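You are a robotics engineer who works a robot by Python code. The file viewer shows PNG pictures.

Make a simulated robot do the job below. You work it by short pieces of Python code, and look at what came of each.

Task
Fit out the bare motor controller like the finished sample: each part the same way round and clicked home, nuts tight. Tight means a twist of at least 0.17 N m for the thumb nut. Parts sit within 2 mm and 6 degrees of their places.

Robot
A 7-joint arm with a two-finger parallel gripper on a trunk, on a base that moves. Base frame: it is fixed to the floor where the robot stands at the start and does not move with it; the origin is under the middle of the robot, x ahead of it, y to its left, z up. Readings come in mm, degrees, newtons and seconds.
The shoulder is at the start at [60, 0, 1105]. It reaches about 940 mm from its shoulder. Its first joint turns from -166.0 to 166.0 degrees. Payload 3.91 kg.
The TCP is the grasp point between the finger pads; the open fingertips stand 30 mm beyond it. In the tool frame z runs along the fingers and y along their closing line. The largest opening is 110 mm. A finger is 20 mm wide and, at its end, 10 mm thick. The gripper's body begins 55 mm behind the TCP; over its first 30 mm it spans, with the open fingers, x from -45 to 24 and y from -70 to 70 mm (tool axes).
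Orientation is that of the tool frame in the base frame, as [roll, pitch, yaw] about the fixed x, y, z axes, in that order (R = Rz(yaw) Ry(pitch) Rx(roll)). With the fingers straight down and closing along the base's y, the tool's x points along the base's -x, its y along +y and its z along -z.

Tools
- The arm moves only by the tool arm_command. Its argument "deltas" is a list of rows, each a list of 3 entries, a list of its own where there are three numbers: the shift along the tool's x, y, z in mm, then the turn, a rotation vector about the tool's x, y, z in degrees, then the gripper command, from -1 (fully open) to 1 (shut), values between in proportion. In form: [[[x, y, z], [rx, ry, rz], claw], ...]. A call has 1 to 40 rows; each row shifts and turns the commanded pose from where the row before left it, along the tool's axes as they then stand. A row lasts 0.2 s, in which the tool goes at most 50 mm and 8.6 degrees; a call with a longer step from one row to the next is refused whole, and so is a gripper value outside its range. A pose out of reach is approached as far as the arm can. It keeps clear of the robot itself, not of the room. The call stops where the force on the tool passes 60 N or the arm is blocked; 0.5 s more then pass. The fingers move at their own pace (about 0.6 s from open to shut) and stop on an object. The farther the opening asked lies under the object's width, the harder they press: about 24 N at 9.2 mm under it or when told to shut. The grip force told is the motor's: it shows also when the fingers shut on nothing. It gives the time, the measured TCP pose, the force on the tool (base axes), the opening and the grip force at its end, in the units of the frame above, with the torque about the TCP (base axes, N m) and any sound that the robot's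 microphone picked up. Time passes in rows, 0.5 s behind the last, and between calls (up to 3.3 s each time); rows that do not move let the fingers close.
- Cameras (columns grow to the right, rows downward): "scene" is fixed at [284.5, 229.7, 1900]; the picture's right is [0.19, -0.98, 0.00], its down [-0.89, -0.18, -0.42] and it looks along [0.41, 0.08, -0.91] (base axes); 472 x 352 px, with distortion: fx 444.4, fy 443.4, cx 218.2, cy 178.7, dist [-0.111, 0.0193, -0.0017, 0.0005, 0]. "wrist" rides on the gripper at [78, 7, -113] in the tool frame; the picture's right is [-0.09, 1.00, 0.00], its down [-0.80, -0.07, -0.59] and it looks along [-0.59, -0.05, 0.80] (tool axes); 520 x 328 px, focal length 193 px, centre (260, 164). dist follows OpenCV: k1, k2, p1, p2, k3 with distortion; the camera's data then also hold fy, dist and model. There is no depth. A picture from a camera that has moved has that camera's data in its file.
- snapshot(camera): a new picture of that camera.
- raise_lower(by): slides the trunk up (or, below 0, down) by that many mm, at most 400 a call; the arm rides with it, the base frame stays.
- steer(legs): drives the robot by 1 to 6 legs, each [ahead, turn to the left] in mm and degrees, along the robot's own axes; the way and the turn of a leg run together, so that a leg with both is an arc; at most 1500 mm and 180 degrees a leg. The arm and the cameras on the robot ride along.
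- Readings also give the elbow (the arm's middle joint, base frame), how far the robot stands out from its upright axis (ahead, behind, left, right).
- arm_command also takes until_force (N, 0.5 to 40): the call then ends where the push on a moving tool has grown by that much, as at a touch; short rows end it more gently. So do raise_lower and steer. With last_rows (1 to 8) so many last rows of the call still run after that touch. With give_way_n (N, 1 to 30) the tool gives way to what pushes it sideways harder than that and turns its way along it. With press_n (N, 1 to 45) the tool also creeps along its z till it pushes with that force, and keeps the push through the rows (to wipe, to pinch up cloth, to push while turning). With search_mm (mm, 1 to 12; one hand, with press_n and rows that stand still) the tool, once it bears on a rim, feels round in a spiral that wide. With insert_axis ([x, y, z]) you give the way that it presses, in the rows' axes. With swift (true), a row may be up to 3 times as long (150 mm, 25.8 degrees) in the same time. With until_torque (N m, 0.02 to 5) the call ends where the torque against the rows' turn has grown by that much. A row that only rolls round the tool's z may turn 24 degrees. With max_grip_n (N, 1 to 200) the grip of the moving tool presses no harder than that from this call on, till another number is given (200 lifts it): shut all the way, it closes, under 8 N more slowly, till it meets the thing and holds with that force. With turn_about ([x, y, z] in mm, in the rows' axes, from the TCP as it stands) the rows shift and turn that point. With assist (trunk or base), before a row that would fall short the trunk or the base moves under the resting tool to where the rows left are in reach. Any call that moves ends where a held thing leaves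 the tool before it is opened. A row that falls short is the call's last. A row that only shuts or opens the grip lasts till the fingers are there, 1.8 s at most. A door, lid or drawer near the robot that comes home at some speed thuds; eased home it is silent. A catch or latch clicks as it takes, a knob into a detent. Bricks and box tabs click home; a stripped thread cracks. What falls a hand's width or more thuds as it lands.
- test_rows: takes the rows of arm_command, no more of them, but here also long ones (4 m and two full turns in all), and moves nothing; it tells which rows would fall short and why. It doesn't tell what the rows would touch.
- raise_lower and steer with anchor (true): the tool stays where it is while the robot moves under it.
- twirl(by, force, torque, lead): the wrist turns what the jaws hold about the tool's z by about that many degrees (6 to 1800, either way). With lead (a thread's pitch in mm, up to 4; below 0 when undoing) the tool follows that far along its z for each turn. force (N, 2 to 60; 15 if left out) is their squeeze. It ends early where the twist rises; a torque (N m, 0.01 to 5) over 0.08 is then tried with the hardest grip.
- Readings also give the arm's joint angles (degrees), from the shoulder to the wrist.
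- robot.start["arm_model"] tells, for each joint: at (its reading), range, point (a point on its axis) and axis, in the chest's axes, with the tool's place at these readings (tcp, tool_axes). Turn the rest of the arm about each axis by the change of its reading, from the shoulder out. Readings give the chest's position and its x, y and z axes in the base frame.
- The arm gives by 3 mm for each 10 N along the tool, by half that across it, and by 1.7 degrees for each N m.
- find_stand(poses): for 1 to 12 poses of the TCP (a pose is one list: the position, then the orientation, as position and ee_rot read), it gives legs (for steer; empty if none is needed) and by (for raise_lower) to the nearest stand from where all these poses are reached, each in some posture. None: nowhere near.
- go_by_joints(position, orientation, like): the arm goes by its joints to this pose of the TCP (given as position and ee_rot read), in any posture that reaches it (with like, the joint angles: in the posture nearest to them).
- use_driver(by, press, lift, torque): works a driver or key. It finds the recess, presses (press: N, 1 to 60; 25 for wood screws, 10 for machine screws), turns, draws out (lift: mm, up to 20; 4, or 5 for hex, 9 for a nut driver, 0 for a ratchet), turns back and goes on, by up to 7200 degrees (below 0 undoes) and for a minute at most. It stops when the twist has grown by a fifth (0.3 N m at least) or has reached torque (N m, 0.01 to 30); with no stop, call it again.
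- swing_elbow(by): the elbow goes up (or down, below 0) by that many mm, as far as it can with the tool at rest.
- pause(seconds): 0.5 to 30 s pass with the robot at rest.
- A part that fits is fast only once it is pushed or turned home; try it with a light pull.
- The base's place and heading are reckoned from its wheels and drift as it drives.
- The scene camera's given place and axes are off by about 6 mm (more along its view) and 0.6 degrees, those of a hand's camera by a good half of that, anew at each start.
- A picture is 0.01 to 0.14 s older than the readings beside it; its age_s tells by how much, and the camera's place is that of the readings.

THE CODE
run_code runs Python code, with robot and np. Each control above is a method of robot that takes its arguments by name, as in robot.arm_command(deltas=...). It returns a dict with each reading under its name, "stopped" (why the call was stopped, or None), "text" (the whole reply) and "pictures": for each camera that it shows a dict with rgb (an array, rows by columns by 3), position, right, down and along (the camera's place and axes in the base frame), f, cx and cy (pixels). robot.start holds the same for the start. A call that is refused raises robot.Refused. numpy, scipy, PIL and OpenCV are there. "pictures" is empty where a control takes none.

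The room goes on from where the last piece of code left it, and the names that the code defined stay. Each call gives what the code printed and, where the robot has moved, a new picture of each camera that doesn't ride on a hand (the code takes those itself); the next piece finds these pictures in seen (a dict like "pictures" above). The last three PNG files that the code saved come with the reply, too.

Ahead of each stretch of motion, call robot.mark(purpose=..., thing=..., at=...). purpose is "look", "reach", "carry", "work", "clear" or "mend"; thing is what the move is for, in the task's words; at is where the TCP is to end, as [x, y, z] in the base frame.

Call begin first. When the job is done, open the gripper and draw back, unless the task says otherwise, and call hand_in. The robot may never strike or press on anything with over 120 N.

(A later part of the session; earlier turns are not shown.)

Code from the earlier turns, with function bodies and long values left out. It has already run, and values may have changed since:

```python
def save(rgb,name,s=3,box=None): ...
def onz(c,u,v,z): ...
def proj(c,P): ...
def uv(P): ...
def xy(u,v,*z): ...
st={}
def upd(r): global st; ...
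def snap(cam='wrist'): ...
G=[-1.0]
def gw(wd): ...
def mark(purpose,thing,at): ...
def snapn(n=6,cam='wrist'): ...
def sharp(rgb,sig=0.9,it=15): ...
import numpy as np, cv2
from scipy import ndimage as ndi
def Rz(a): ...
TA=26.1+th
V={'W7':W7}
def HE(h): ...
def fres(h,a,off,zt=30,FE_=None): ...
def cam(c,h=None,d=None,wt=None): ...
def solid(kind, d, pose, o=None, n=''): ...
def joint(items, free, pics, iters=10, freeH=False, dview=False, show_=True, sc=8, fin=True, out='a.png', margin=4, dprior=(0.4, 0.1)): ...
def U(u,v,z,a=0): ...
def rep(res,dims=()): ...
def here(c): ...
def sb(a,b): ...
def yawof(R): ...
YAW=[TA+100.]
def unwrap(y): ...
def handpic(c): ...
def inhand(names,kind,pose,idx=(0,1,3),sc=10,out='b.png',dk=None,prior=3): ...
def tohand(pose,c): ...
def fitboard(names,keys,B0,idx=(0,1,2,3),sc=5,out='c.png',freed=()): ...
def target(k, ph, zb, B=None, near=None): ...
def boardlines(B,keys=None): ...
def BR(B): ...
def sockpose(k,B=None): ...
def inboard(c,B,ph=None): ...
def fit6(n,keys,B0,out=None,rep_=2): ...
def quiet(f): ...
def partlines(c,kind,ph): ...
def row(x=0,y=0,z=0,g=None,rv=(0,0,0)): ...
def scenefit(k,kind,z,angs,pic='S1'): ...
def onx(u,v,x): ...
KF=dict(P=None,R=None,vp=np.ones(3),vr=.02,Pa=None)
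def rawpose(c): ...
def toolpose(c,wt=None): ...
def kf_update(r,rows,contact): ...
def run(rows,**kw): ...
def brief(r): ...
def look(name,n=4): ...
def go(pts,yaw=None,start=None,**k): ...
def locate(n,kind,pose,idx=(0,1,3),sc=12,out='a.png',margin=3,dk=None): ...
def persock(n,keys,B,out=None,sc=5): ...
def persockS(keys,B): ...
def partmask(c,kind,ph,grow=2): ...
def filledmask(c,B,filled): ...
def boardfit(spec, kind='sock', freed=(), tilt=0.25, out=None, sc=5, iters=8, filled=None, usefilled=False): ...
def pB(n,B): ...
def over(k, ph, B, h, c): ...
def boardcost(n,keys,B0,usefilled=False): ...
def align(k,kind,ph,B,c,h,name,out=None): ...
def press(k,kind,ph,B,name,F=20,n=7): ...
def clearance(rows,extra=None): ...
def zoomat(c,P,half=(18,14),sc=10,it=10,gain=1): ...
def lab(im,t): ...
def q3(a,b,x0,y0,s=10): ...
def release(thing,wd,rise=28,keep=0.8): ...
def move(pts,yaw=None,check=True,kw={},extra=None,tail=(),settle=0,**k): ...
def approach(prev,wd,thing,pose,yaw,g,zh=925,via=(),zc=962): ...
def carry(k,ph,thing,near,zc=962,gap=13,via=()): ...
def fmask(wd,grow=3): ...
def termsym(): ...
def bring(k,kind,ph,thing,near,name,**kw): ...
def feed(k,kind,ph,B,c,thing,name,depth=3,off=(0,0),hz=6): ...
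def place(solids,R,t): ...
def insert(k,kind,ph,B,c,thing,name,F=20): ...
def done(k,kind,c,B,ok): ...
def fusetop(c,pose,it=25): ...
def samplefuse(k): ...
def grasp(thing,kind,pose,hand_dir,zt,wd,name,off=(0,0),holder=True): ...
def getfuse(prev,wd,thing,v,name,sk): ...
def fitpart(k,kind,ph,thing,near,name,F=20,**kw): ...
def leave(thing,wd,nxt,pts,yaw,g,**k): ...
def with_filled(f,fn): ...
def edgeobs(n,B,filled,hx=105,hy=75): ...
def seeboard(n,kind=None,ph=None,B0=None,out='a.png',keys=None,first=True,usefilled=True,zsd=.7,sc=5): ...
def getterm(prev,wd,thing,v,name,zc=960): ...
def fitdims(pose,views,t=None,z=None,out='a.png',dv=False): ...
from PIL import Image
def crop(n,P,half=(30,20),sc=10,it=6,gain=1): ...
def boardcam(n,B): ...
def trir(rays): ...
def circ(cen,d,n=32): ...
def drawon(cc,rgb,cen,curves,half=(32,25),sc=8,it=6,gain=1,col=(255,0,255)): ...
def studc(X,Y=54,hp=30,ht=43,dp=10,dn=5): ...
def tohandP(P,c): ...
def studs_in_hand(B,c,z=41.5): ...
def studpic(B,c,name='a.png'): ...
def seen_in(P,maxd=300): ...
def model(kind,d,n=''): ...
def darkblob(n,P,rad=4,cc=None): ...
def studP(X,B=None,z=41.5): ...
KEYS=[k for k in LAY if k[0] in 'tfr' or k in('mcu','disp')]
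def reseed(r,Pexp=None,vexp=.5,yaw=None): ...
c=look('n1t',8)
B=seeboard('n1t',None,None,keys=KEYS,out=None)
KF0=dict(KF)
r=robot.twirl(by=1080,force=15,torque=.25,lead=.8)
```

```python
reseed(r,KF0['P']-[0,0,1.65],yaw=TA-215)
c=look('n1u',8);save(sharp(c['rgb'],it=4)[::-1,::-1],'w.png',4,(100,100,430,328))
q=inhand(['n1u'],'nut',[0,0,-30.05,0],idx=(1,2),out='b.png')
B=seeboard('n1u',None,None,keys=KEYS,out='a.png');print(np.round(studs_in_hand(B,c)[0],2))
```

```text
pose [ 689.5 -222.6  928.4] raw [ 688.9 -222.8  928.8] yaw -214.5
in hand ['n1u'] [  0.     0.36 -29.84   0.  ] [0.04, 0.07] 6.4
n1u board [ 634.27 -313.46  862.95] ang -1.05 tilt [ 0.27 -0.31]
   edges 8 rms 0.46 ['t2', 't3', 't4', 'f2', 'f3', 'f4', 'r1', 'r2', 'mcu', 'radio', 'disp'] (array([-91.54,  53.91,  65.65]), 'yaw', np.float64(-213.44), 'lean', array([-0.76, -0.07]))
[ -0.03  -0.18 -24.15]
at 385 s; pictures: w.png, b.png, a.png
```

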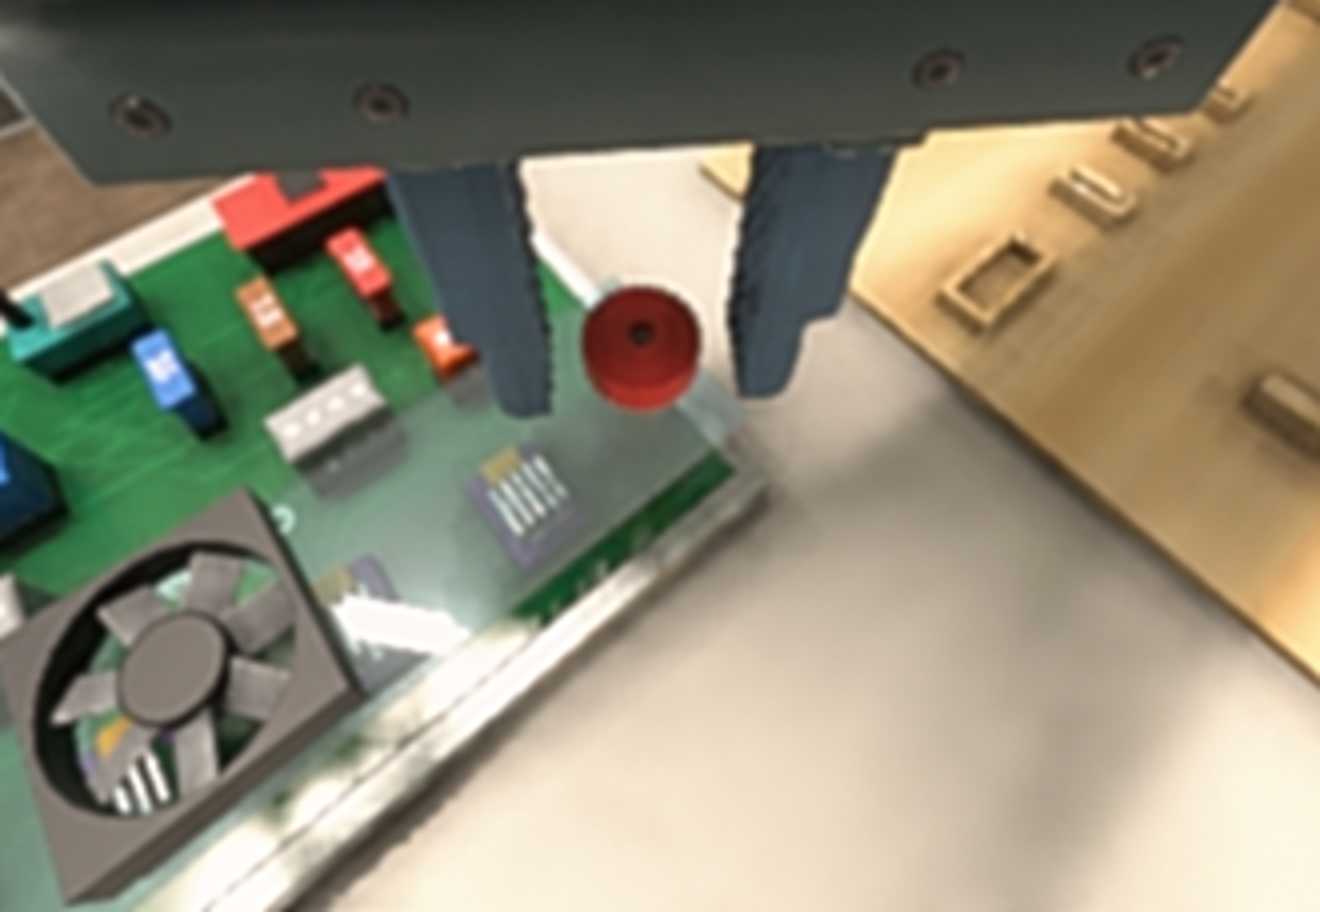

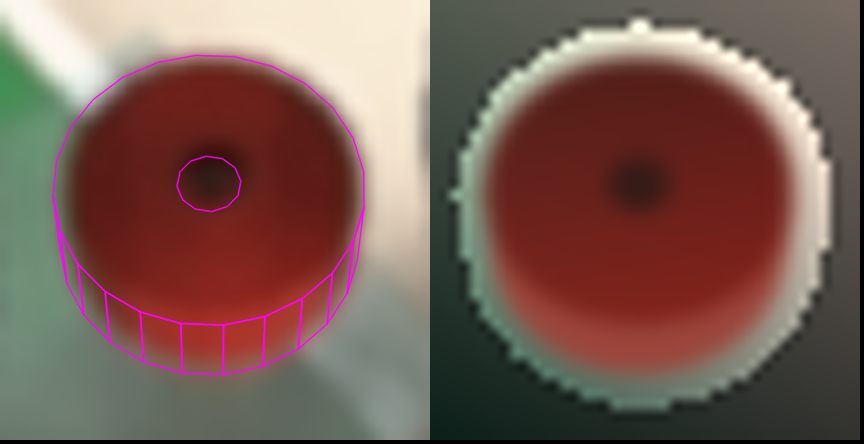

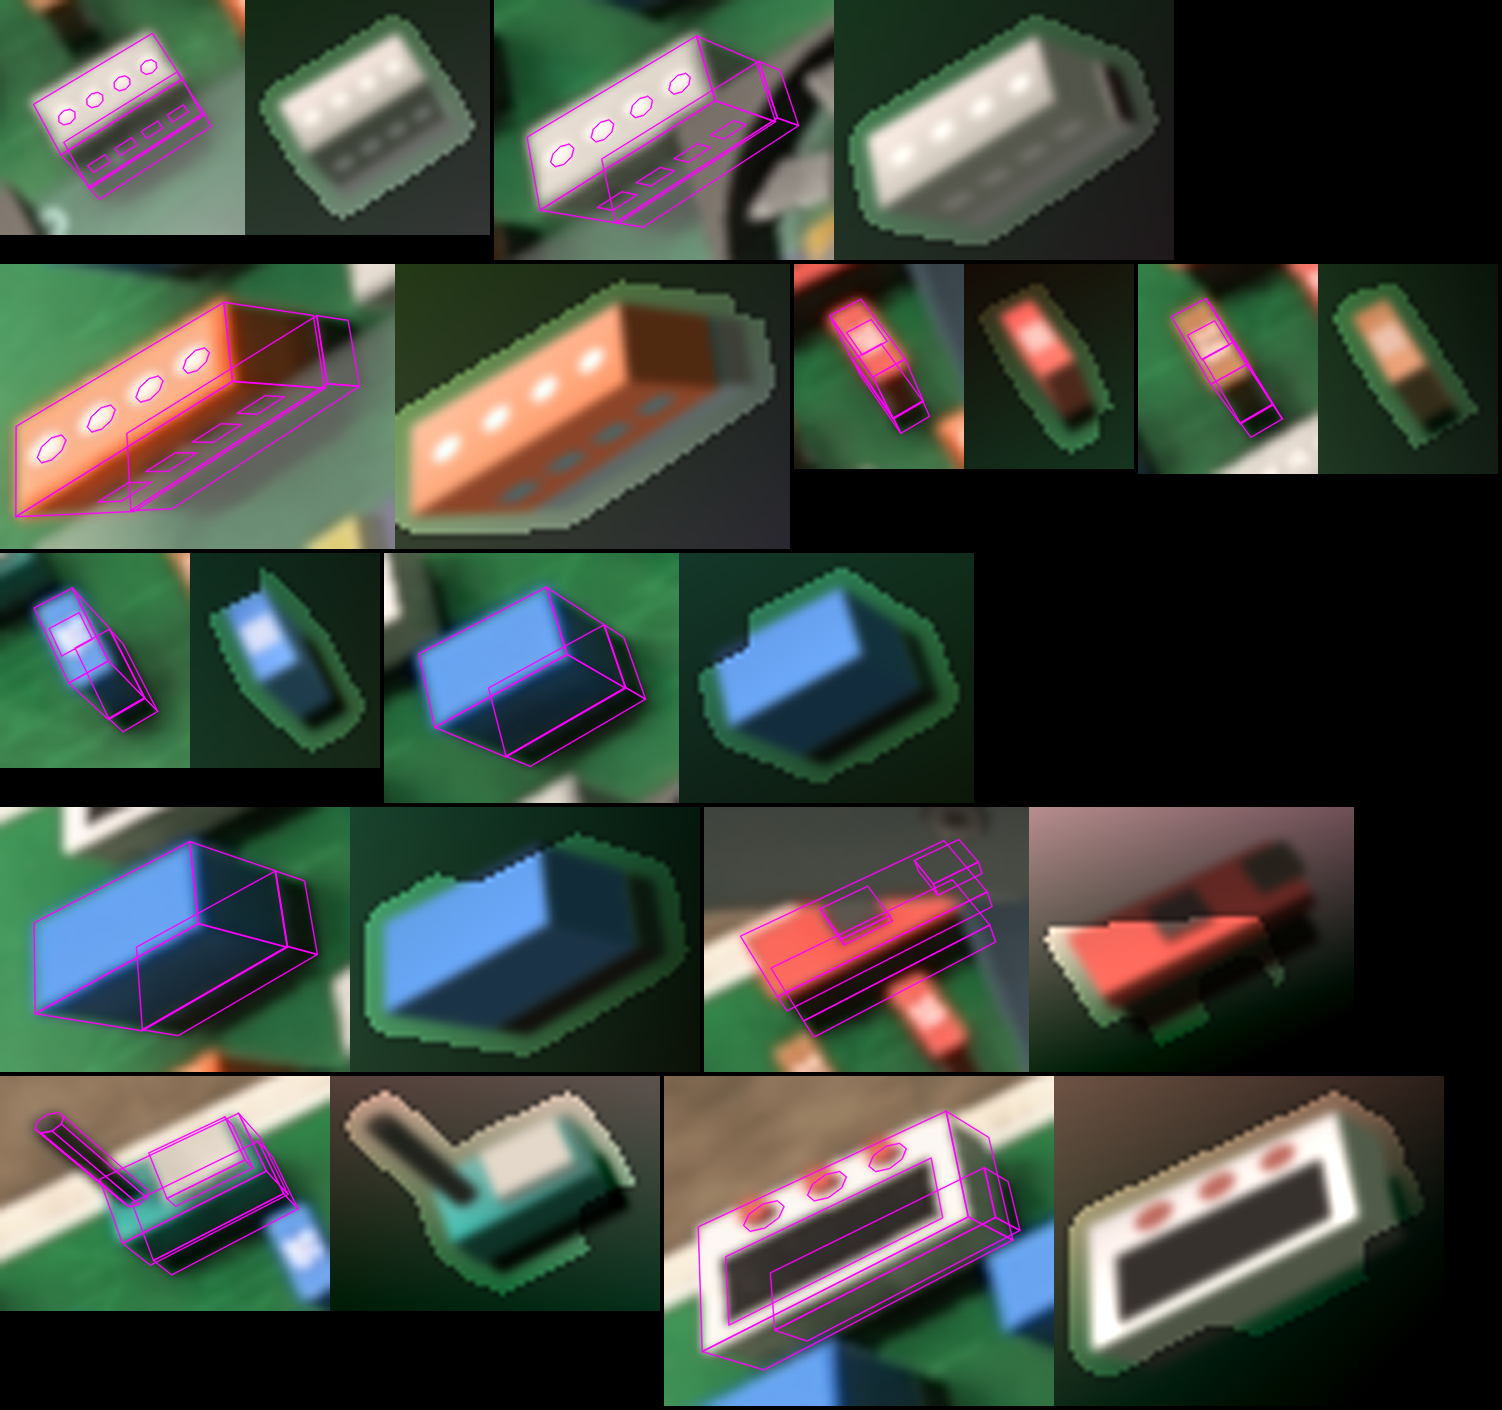

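```python
qa=locate('S1','nut',[*xy(757.8,-36),857.2,TA],idx=(0,1),out='a.png');qb=locate('S1','nut',[*xy(894.5,-33),857.2,TA],idx=(0,1),out='a.png')
pn=list(qb);pn[0]+=xy(757.8,-36)[0]-qa[0];pn[1]+=xy(757.8,-36)[1]-qa[1];print(uv(pn[:3]))
assert np.hypot(*(uv(pn[:3])[:2]-[894,-33]))<6
T=np.array([pn[0],pn[1],910]);p_=KF['P']
mark('reach','second thumb nut',T-[0,0,23])
pts=[np.r_[p_[:2],966],xy(770,-110,966),np.r_[T[:2],958],T]
rows,_=go(pts,TA-110,blend=[18,80,34],rspan=(.07,.92));print(len(rows),clearance(rows))
r=move(pts,TA-110,g=gw(44),blend=[18,80,34],rspan=(.07,.92),gspan=(.3,1),settle=2)
c=look('n2h',6);save(c['rgb'][::-1,::-1],'w.png',3,(70,100,450,328))
pn[3]=TA-110;pn=locate('n2h','nut',pn,idx=(0,1),out='a.png')
```

```text
located nut [757.3 -35.2 857.2] ang 0.0 sd [0.33, 0.26] rms 5.9
located nut [894.1 -32.  857.2] ang 0.0 sd [0.33, 0.32] rms 6.1
[894.6 -32.8 857.2]
17 (72, 150)
t 388.5 uv [895.3 -33.  910.9] yaw -109.9 F [0.5, 0.3, 0.6] M [0.05, 0.0, 0.0] w 43.6 gf 0.1 inn [1.1 0.2 1.4] [-0.2 -0.  -0.2] | stop: None | heard: []
located nut [893.1 -32.3 857.2] ang -110.0 sd [0.05, 0.04] rms 5.5
at 389 s; pictures: scene, w.png, a.png
```

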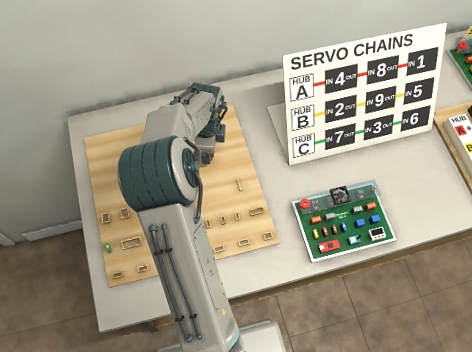

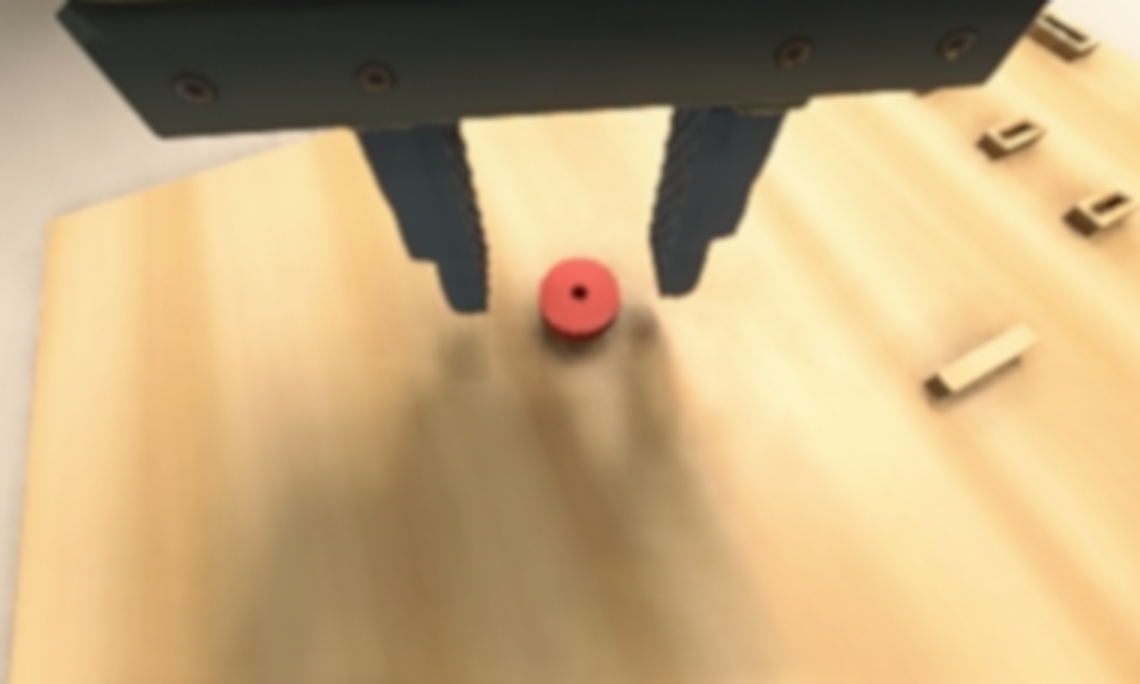

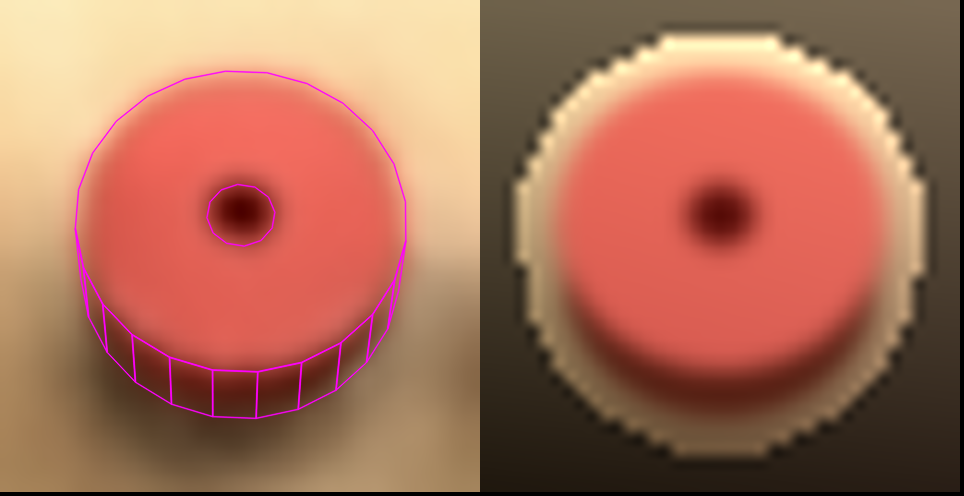

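```python
ph,p0=grasp('second thumb nut','nut',pn,0,0,35,'n2c',holder=False);print(ph)
hc=cam(handpic(V['n2c']));q=darkblob('n2c',[0,0,ph[2]+8.5],5,cc=hc);print(q,onz(hc,q[0],q[1],ph[2]+8.5))
save(sharp(V['n2c']['rgb'],it=6)[::-1,::-1],'w.png',6,(170,140,350,260))
```

```text
t 389.8 uv [892.9 -31.6 886.9] yaw -109.9 F [-0.2, 0.9, 0.4] M [0.03, -0.02, 0.04] w 22.7 gf 24.1 inn [-1.1  1.2 -0.8] [-0.1 -0.  -0.2] | stop: None | heard: []
predicted in hand [  0.55   0.38 -29.67  -0.06]
in hand ['n2c'] [  0.5   -0.   -29.67   0.  ] [0.06] 5.5
[np.float64(0.49568533167607465), np.float64(-0.0), np.float64(-29.665856999397544), 0]
[259.99455718 143.28487434] [  0.06718341   0.65962631 -21.165857  ]
at 390 s; pictures: scene, b.png, w.png
```

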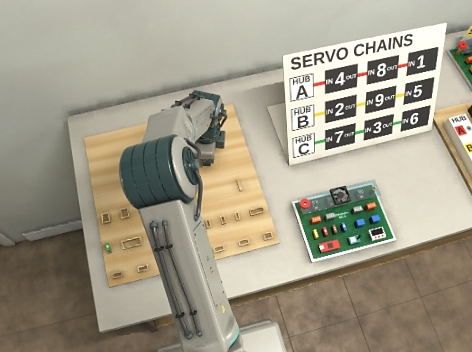

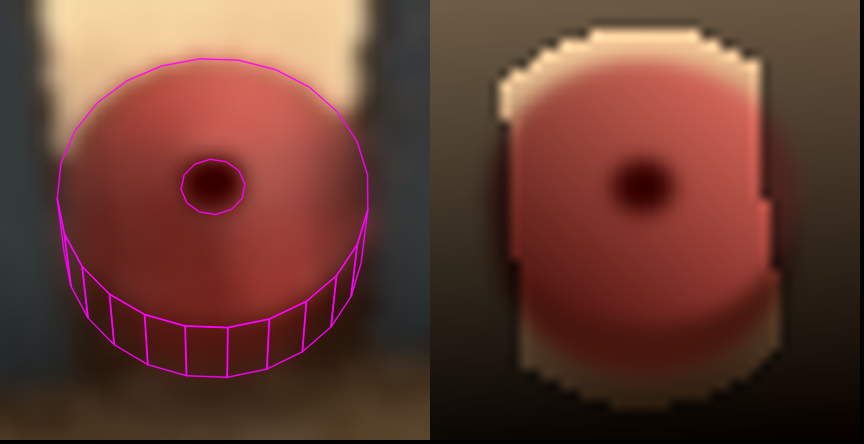

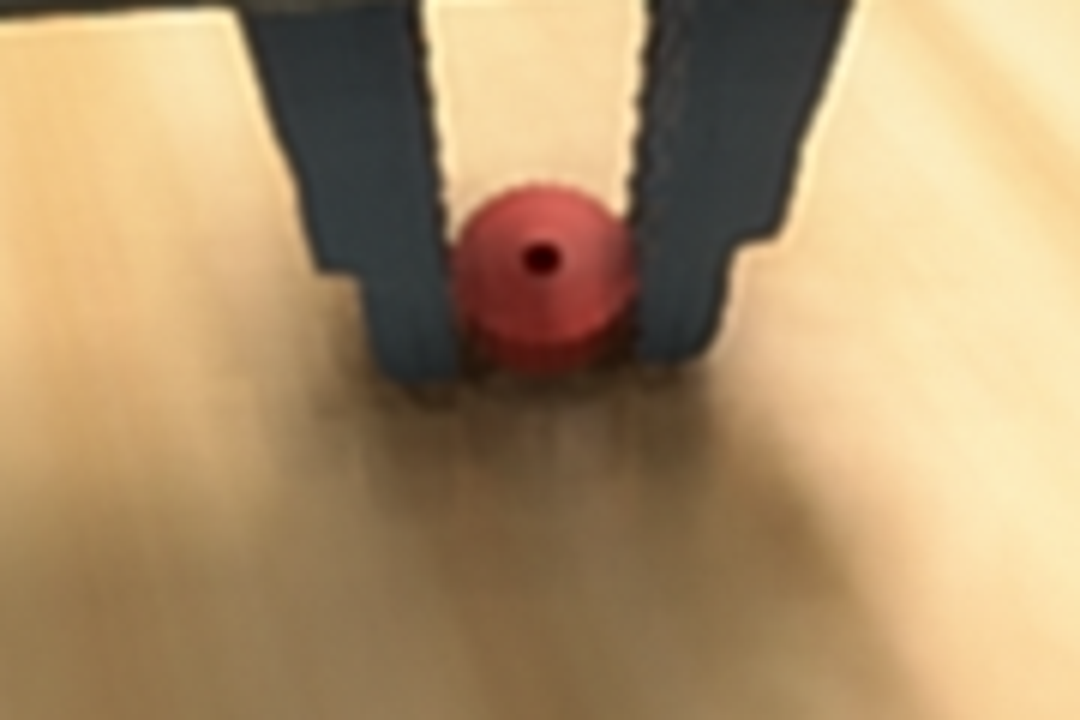

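```python
Sp=studP(92);T=Sp+[0,0,33.3+25]-Rz(TA-1)@np.array([.6,0,0]);p_=KF['P'];print(uv(T))
mark('carry','second thumb nut',Sp+[0,0,31])
pts=[np.r_[p_[:2],T[2]+4],xy(735,-160,T[2]+4),T]
rows,_=go(pts,TA-1,blend=[34,130],rspan=(.08,.9));print(len(rows),clearance(rows))
r=move(pts,TA-1,blend=[34,130],rspan=(.08,.9),settle=3)
c=look('n2b',8);save(sharp(c['rgb'],it=4)[::-1,::-1],'w.png',4,(60,120,360,328))
B=seeboard('n2b',None,None,keys=KEYS,out='b.png')
S=studs_in_hand(B,c);print(np.round(S,2));s_=S[1];hc=cam(handpic(c))
cur=[circ(s_,5),circ(s_-[0,0,12.5],10),circ(s_-[0,0,41.5],10),circ([.6,0,-21.2],24),circ([.6,0,-21.2],5)]
Image.fromarray(np.hstack([drawon(hc,c['rgb'],s_+[0,0,5],cur,half=(22,36),sc=14),drawon(hc,c['rgb'],s_+[0,0,5],[],half=(22,36),sc=14,it=3)])).save('a.png')
```

```text
[ 686.3 -405.5  961.9]
19 (74, 151)
t 394.3 uv [ 685.8 -405.3  960.8] yaw -1.0 F [0.3, -0.8, -0.2] M [-0.01, -0.01, -0.02] w 22.7 gf 24.1 inn [-0.7 -0.  -1.4] [0.1 0.2 0. ] | stop: None | heard: []
n2b board [ 634.56 -312.98  862.08] ang -1.01 tilt [ 0.07 -0.11]
   edges 19 rms 0.36 ['t1', 't2', 't3', 't4', 'f1', 'f2', 'f3', 'f4', 'r1', 'r2'] (array([91.61, 52.95, 98.51]), 'yaw', np.float64(-0.02), 'lean', array([-0.03, -0.23]))
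[[  1.22 183.58 -57.09]
 [  1.28  -0.42 -57.01]]
at 394 s; pictures: scene, w.png, b.png, a.png
```

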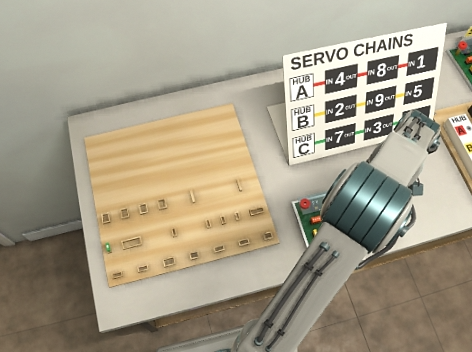

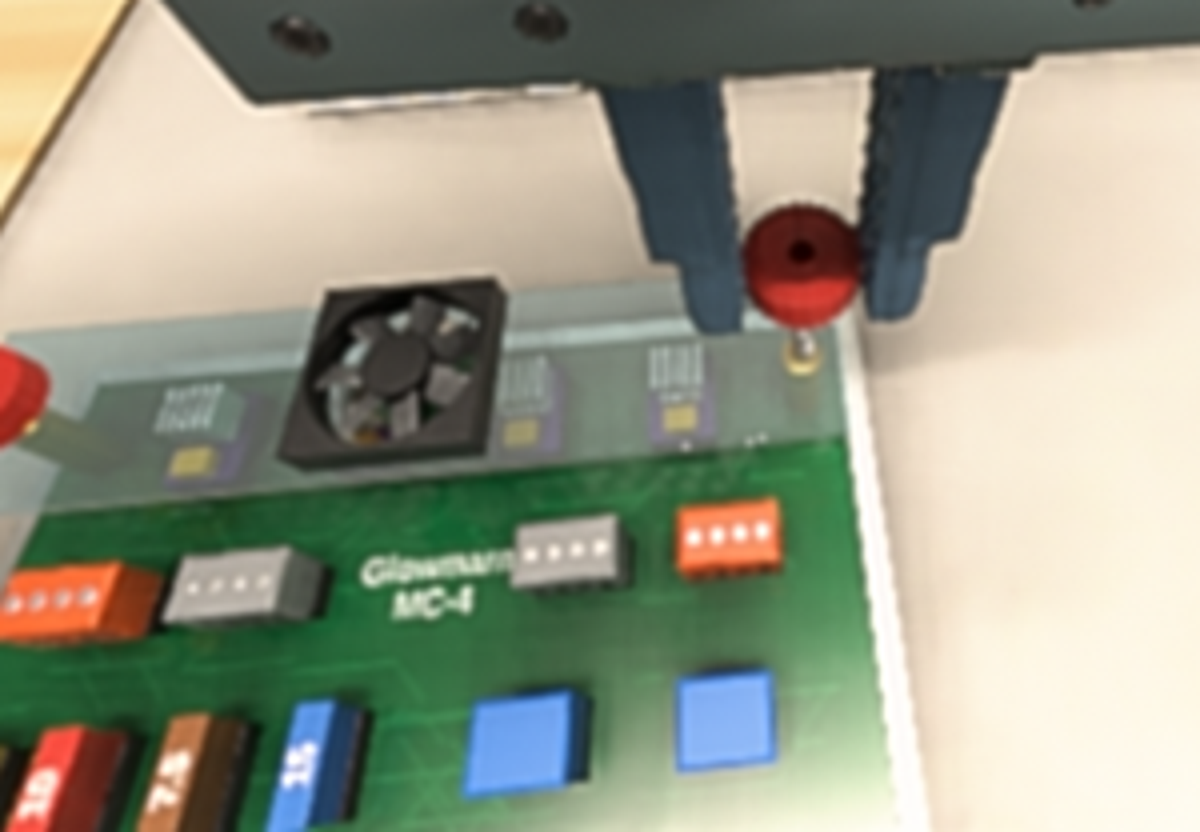

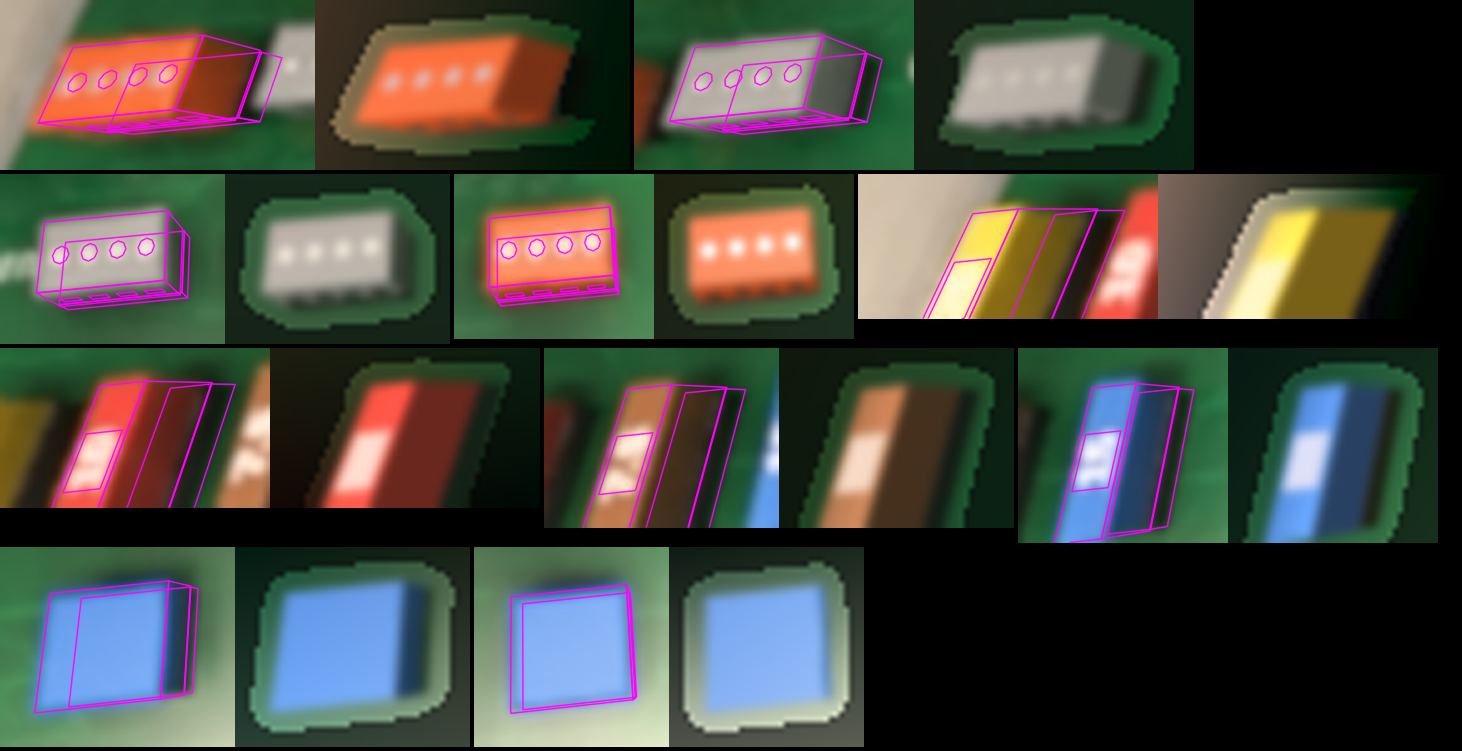

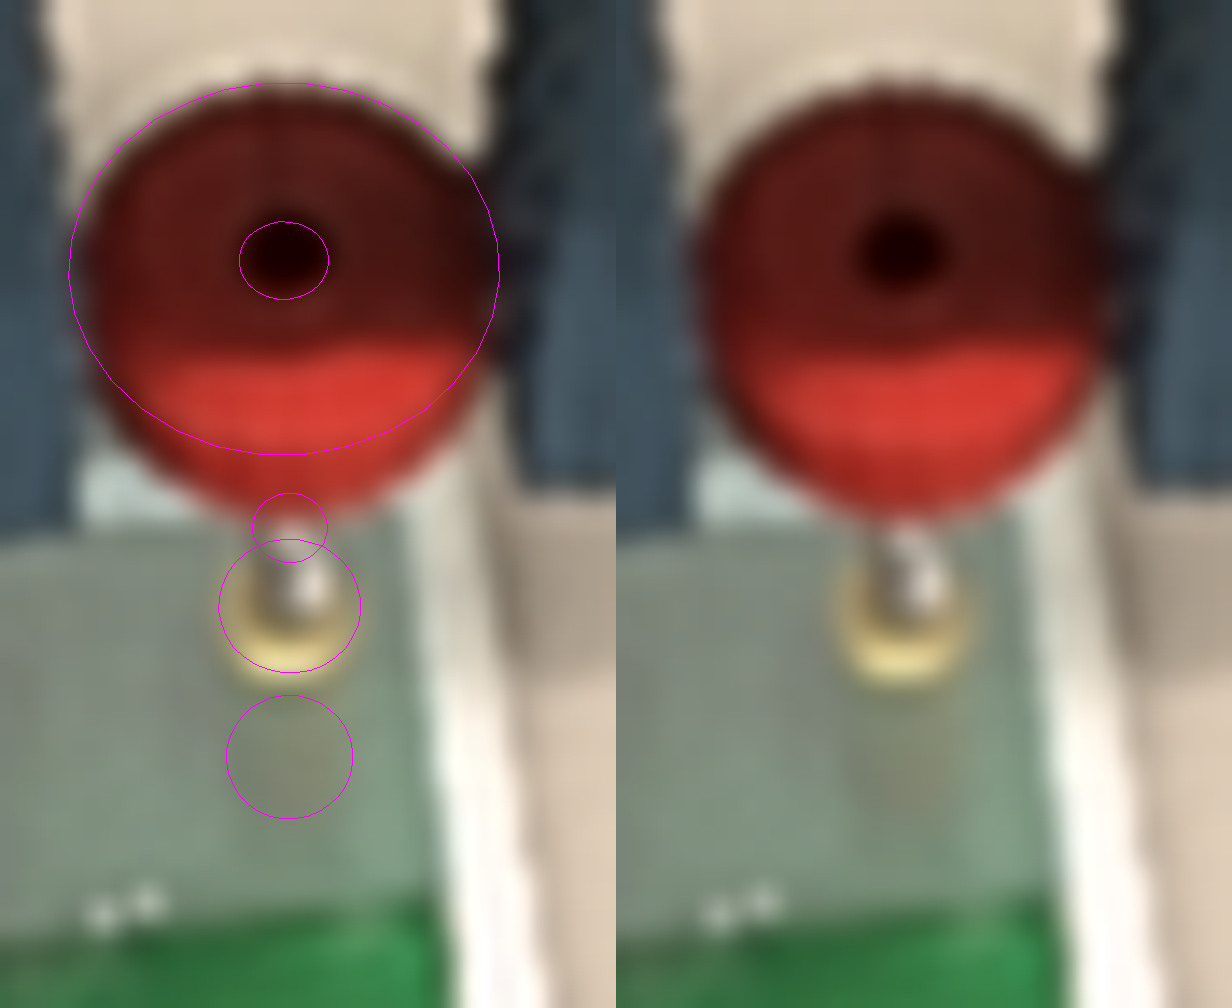

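```python
r=run([row(-.15,-.15,8),row(-.05,-.05,7.5),row(0,0,4),row(0,0,1.5)]);brief(r)
c=look('n2m',6);B=seeboard('n2m',None,None,B,keys=KEYS,first=False,out=None)
S=studs_in_hand(B,c);s_=S[1];print(np.round(s_,2))
ex,ey=s_[0]-.2-.9,s_[1]+.15;print(ex,ey)
assert abs(ex)<1.2 and abs(ey)<1.2
k_=.7
r=run([row(-k_*ex,k_*ey,1.2)]+[row(0,0,1.3)]*9,until_force=3);brief(r)
c=look('n2n',6);B=seeboard('n2n',None,None,B,keys=KEYS,first=False,out=None)
S=studs_in_hand(B,c);s_=S[1];print(np.round(s_,2));print(st['text'][:200])
save(sharp(c['rgb'],it=4)[::-1,::-1],'w.png',7,(190,140,330,250))
```

```text
t 395.5 uv [ 686.1 -404.9  940.2] yaw -1.0 F [-0.1, -1.0, -0.5] M [0.0, 0.03, 0.02] w 22.7 gf 23.6 inn [-0.3  1.4  0.8] [-0.5 -0.  -0. ] | stop: None | heard: []
n2m board [ 634.37 -313.07  861.74] ang -1.04 tilt [ 0.3 -0.4]
   edges 15 rms 0.4 ['t1', 't2', 't3', 't4', 'f1', 'f2', 'f3', 'f4', 'r1', 'r2'] (array([91.43, 53.76, 77.54]), 'yaw', np.float64(0.02), 'lean', array([-0.52, -0.44]))
[  0.52  -0.9  -36.03]
-0.5818205748278082 -0.7458580013895176
t 397.2 uv [ 685.7 -405.5  936.3] yaw -1.0 F [0.7, 1.0, -0.4] M [-0.04, -0.01, -0.04] w 22.7 gf 23.8 inn [ 0.2 -0.1  9. ] [-0.3 -0.   0. ] | stop: stopped in row 6: the force on the tool changed by as much as was asked; the commanded pose now lies on the row's line, as far along as the tool got | heard: []
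n2n board [ 634.5  -312.73  862.35] ang -1.05 tilt [ 0.24 -0.31]
   edges 16 rms 0.4 ['t1', 't2', 't3', 't4', 'f1', 'f2', 'f3', 'f4', 'r1', 'r2'] (array([92.2 , 53.23, 73.22]), 'yaw', np.float64(0.03), 'lean', array([-0.51, -0.37]))
[  0.98  -0.08 -31.72]
clock: 397.2
position: [792.8, -70.1, 935.8]
ee_rot: [179.6, -0.1, -155.5]
force: [0.7, 1.0, -0.4]
moment: [-0.04, -0.01, -0.04]
gripper_width: 22.7
finger_force: 23.8
joint angles: [51.0, 45.5, -2.8,
at 397 s; pictures: scene, w.png
```

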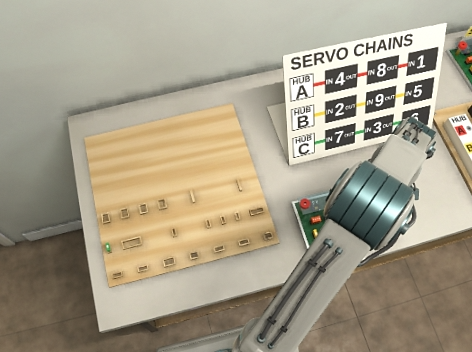

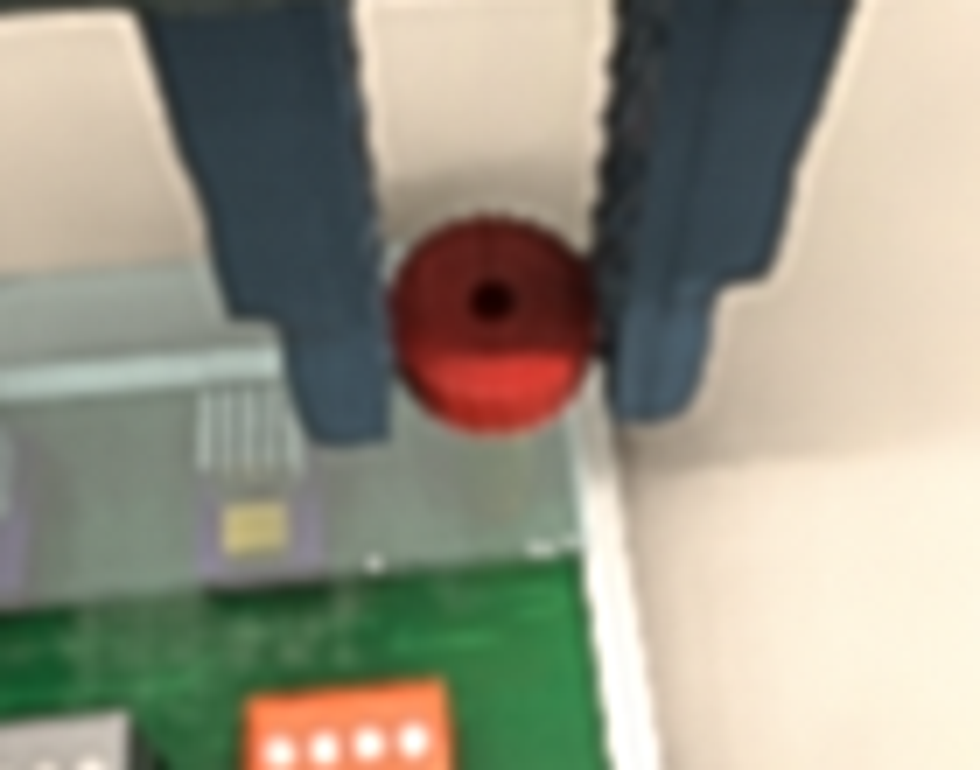

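```python
out=[]
for n,ref,j,xn in (('n1b','n1b',0,.15),('n1m','n1b',0,.15),('n1n','n1b',0,.15),('n2b','n2b',1,.95),('n2m','n2b',1,.95),('n2n','n2b',1,.95)):
    V['tmp']=dict(V[n]);V['tmp']['R']=V[ref]['R'];c_=V['tmp']
    B_=seeboard('tmp',None,None,keys=KEYS,out=None);s_=studs_in_hand(B_,c_)[j];print(n,np.round(s_,2))
    hc=cam(handpic(c_));rgb=np.asarray(c_['rgb'],float)
    y=(rgb[...,1]+rgb[...,0])/2-rgb[...,2];q=proj(hc,[s_-[0,0,35]])[0];bg=np.median(y[int(q[1])-4:int(q[1])+5,int(q[0])-9:int(q[0])+10])
    g=np.clip(110+(ndi.gaussian_filter(y,.6)-bg)*16,0,255)
    out.append(drawon(hc,np.dstack([g,g,g]),s_-[0,0,15],[circ(s_-[0,0,12.5],10),circ(s_-[0,0,41.5],10),circ([xn,0,-21.4],5)],half=(18,26),sc=13,it=0))
Image.fromarray(np.vstack([np.hstack(out[:3]),np.hstack(out[3:])])).save('a.png');del V['tmp']
```

```text
tmp board [ 635.12 -313.05  861.98] ang -1.2 tilt [ 0.06 -0.1 ]
   edges 18 rms 0.28 ['t1', 't2', 't3', 't4', 'f1', 'f2', 'f3', 'f4', 'r1', 'r2'] (array([-92.29,  52.97,  99.79]), 'yaw', np.float64(0.12), 'lean', array([-0.22, -0.12]))
n1b [  1.15  -0.52 -58.29]
tmp board [ 635.12 -313.33  861.48] ang -1.2 tilt [ 0.06 -0.13]
   edges 16 rms 0.3 ['t1', 't2', 't3', 't4', 'f1', 'f2', 'f3', 'f4', 'r1', 'r2'] (array([-92.1 ,  53.55,  78.3 ]), 'yaw', np.float64(0.13), 'lean', array([-0.25, -0.13]))
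n1m [  0.53  -0.26 -36.8 ]
tmp board [ 634.64 -312.96  861.99] ang -1.21 tilt [ 0.06 -0.14]
   edges 16 rms 0.33 ['t1', 't2', 't3', 't4', 'f1', 'f2', 'f3', 'f4', 'r1', 'r2'] (array([-92.18,  54.06,  68.95]), 'yaw', np.float64(0.14), 'lean', array([-0.26, -0.13]))
n1n [ -0.    -0.31 -27.45]
tmp board [ 634.56 -312.98  862.08] ang -1.01 tilt [ 0.07 -0.11]
   edges 19 rms 0.36 ['t1', 't2', 't3', 't4', 'f1', 'f2', 'f3', 'f4', 'r1', 'r2'] (array([91.61, 52.95, 98.51]), 'yaw', np.float64(-0.02), 'lean', array([-0.03, -0.23]))
n2b [  1.28  -0.42 -57.01]
tmp board [ 634.35 -313.35  861.46] ang -1.04 tilt [ 0.32 -0.58]
   edges 15 rms 0.42 ['t1', 't2', 't3', 't4', 'f1', 'f2', 'f3', 'f4', 'r1', 'r2'] (array([91.41, 53.81, 77.51]), 'yaw', np.float64(0.02), 'lean', array([-0.49, -0.48]))
n2m [  0.49  -0.9  -36.  ]
tmp board [ 634.46 -313.07  861.91] ang -1.03 tilt [ 0.23 -0.55]
   edges 16 rms 0.44 ['t1', 't2', 't3', 't4', 'f1', 'f2', 'f3', 'f4', 'r1', 'r2'] (array([92.18, 53.21, 73.29]), 'yaw', np.float64(0.01), 'lean', array([-0.46, -0.38]))
n2n [  1.    -0.07 -31.78]
at 397 s; pictures: a.png
```

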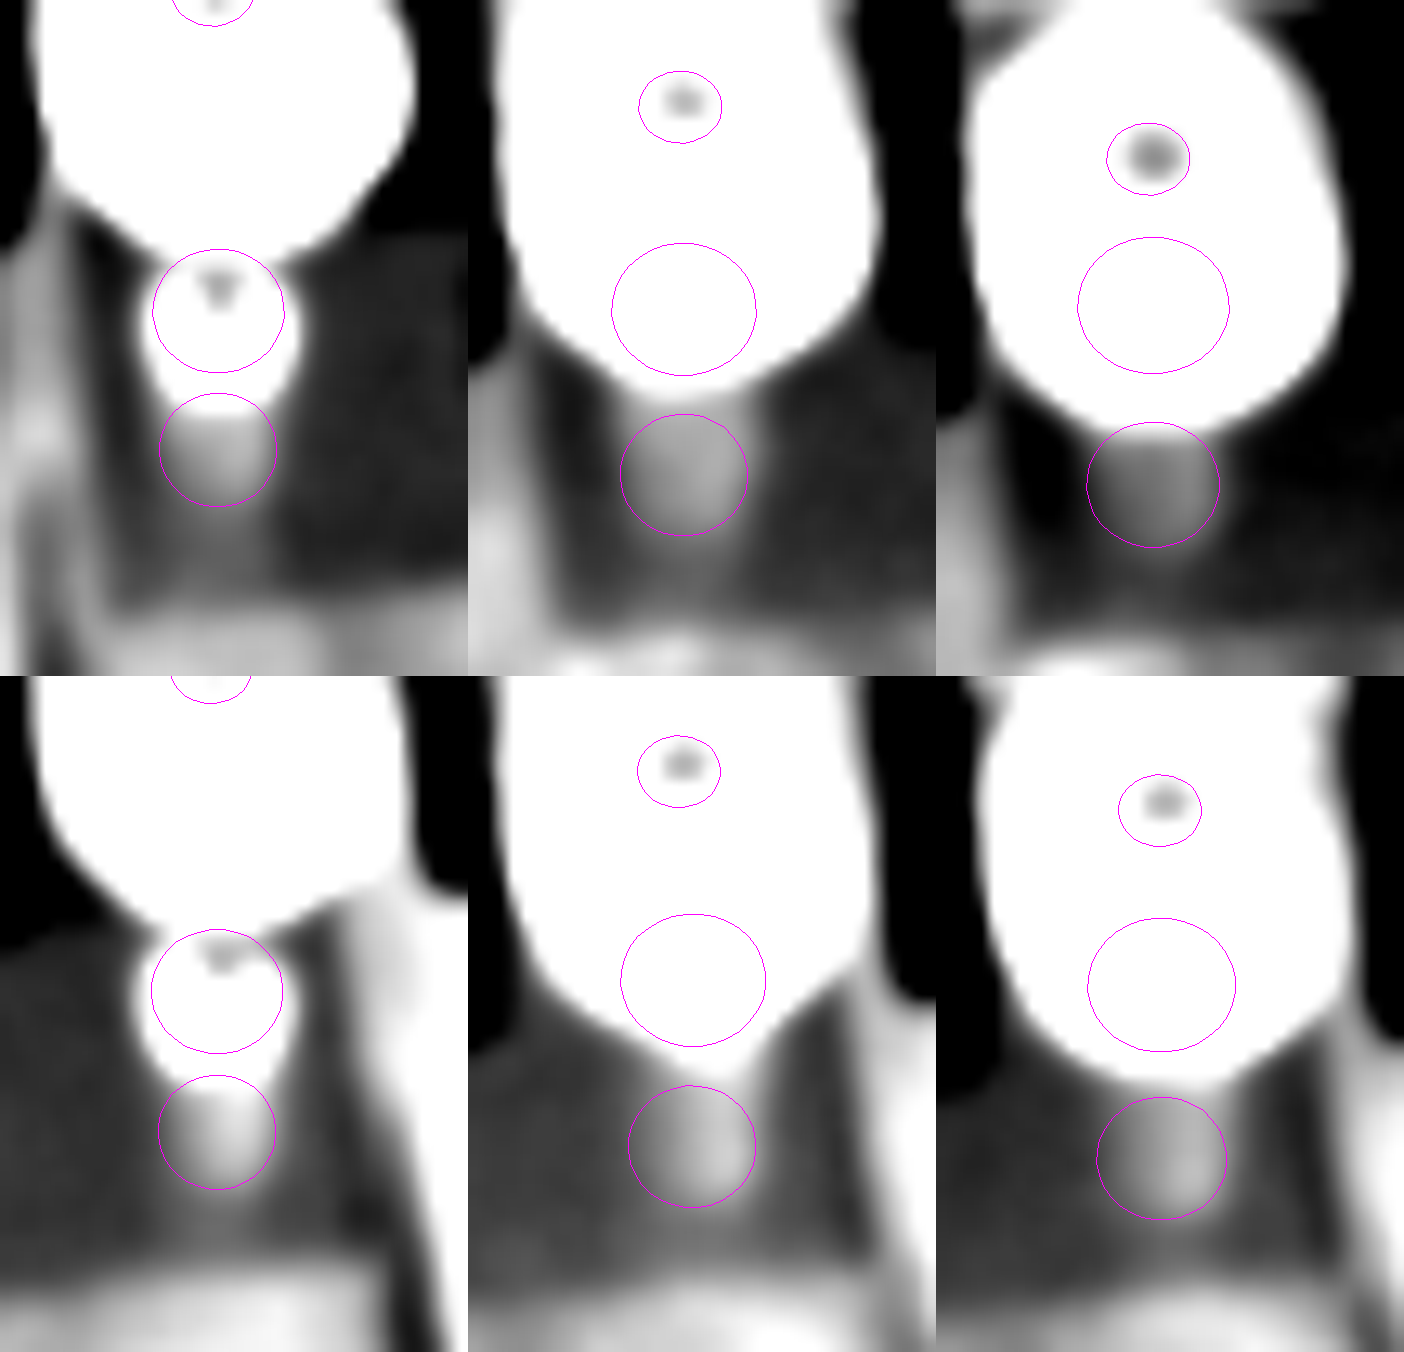

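```python
mark('work','second thumb nut',KF['P']-[0,0,4.5])
r=run([row(.1,.2,0)]+[row()]*5,press_n=6);brief(r);print(st['text'][:260])
c=look('n2o',6);B=seeboard('n2o',None,None,B,keys=KEYS,first=False,out=None)
S=studs_in_hand(B,c);s_=S[1];print(np.round(s_,2))
save(sharp(c['rgb'],it=4)[::-1,::-1],'w.png',7,(190,140,330,250))
```

```text
t 398.5 uv [ 686.  -405.8  931.2] yaw -1.0 F [2.0, 1.6, 7.5] M [0.02, -0.02, -0.01] w 22.7 gf 24.0 inn [ 0.5 -1.  -8.2] [-0.1 -0.1 -0. ] | stop: None | heard: []
clock: 398.5
position: [794.6, -70.3, 931.3]
ee_rot: [179.7, 0.0, -155.4]
force: [2.0, 1.6, 7.5]
mean force: [2.26, 0.72, 3.28]
moment: [0.02, -0.02, -0.01]
gripper_width: 22.7
finger_force: 24.0
joint angles: [51.1, 45.9, -2.7, 86.4, 2.9, 48.0, -54.1]
elbow: 
n2o board [ 634.55 -312.89  862.7 ] ang -1.15 tilt [ 0.25 -0.19]
   edges 16 rms 0.39 ['t1', 't2', 't3', 't4', 'f1', 'f2', 'f3', 'f4', 'r1', 'r2'] (array([92.1 , 53.59, 67.98]), 'yaw', np.float64(0.15), 'lean', array([-0.46, -0.24]))
[  0.52  -0.11 -26.48]
at 399 s; pictures: scene, w.png
```

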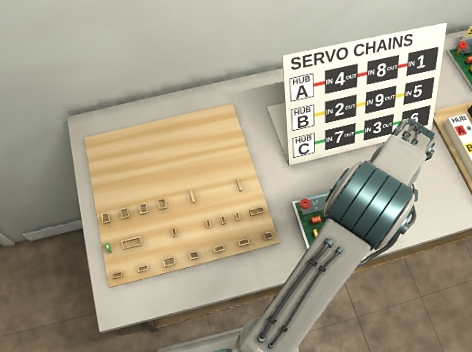

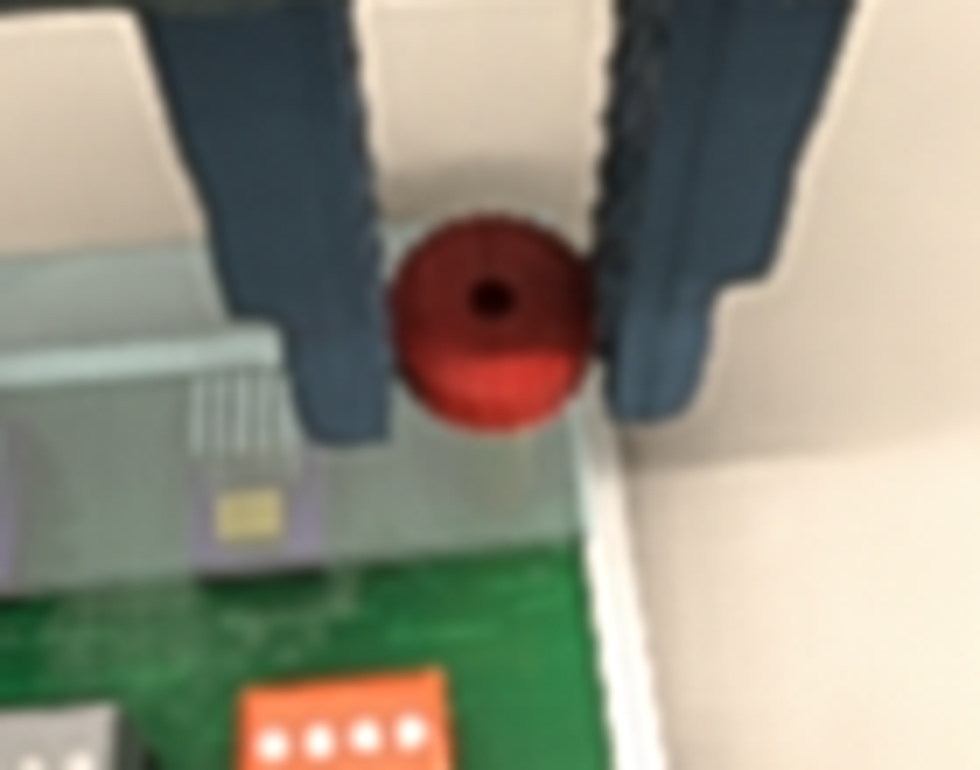

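```python
r=run([row(-.5,0,-2.7)]);brief(r)
assert abs(st['force'][2])<3.2
KF0=dict(KF);mark('work','second thumb nut',KF['P']-[0,0,3])
r=robot.twirl(by=1800,force=15,torque=.25,lead=.8);print(r['text']);upd(r)
roll=float(r['text'].split('fingers rolled:')[1].split()[0])
reseed(r,KF0['P']-[0,0,.8*roll/360],yaw=TA-150)
c=look('n2u',8);save(sharp(c['rgb'],it=4)[::-1,::-1],'w.png',4,(100,100,430,328))
```

```text
t 398.9 uv [ 686.  -405.9  931.3] yaw -1.0 F [-2.2, 1.9, 1.3] M [-0.07, -0.09, -0.02] w 22.7 gf 24.3 inn [ 0.4 -0.7 -0.1] [-0.1 -0.  -0. ] | stop: None | heard: []
clock: 465.2
position: [793.5, -70.0, 927.5]
ee_rot: [-179.3, 0.4, -36.3]
force: [-0.7, 0.0, -0.9]
mean force: [-0.1, -0.04, 0.15]
moment: [-0.01, 0.02, -0.01]
gripper_width: 36.9
finger_force: 0.1
joint angles: [23.1, 57.3, -49.3, 86.4, 48.6, 59.7, 156.5]
elbow: [610.7, 182.6, 1290.7]
trunk travel left (down, up): [-551.0, 59.0]
robot x, y, heading: [219.6, 173.1, 25.2]
stands out: [473.0, 250.0, 258.0, 564.0]
chest position: [222.9, 172.5, 1106.2]
chest axes: [[0.9036, 0.4283, -0.0001], [-0.4283, 0.9036, 0.0001], [0.0001, 0.0, 1.0]]
fingers rolled: 1320.0
strokes: 8
pose [ 685.9 -406.1  927.6] raw [ 685.6 -405.9  927.4] yaw -241.9
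at 465 s; pictures: scene, w.png
```

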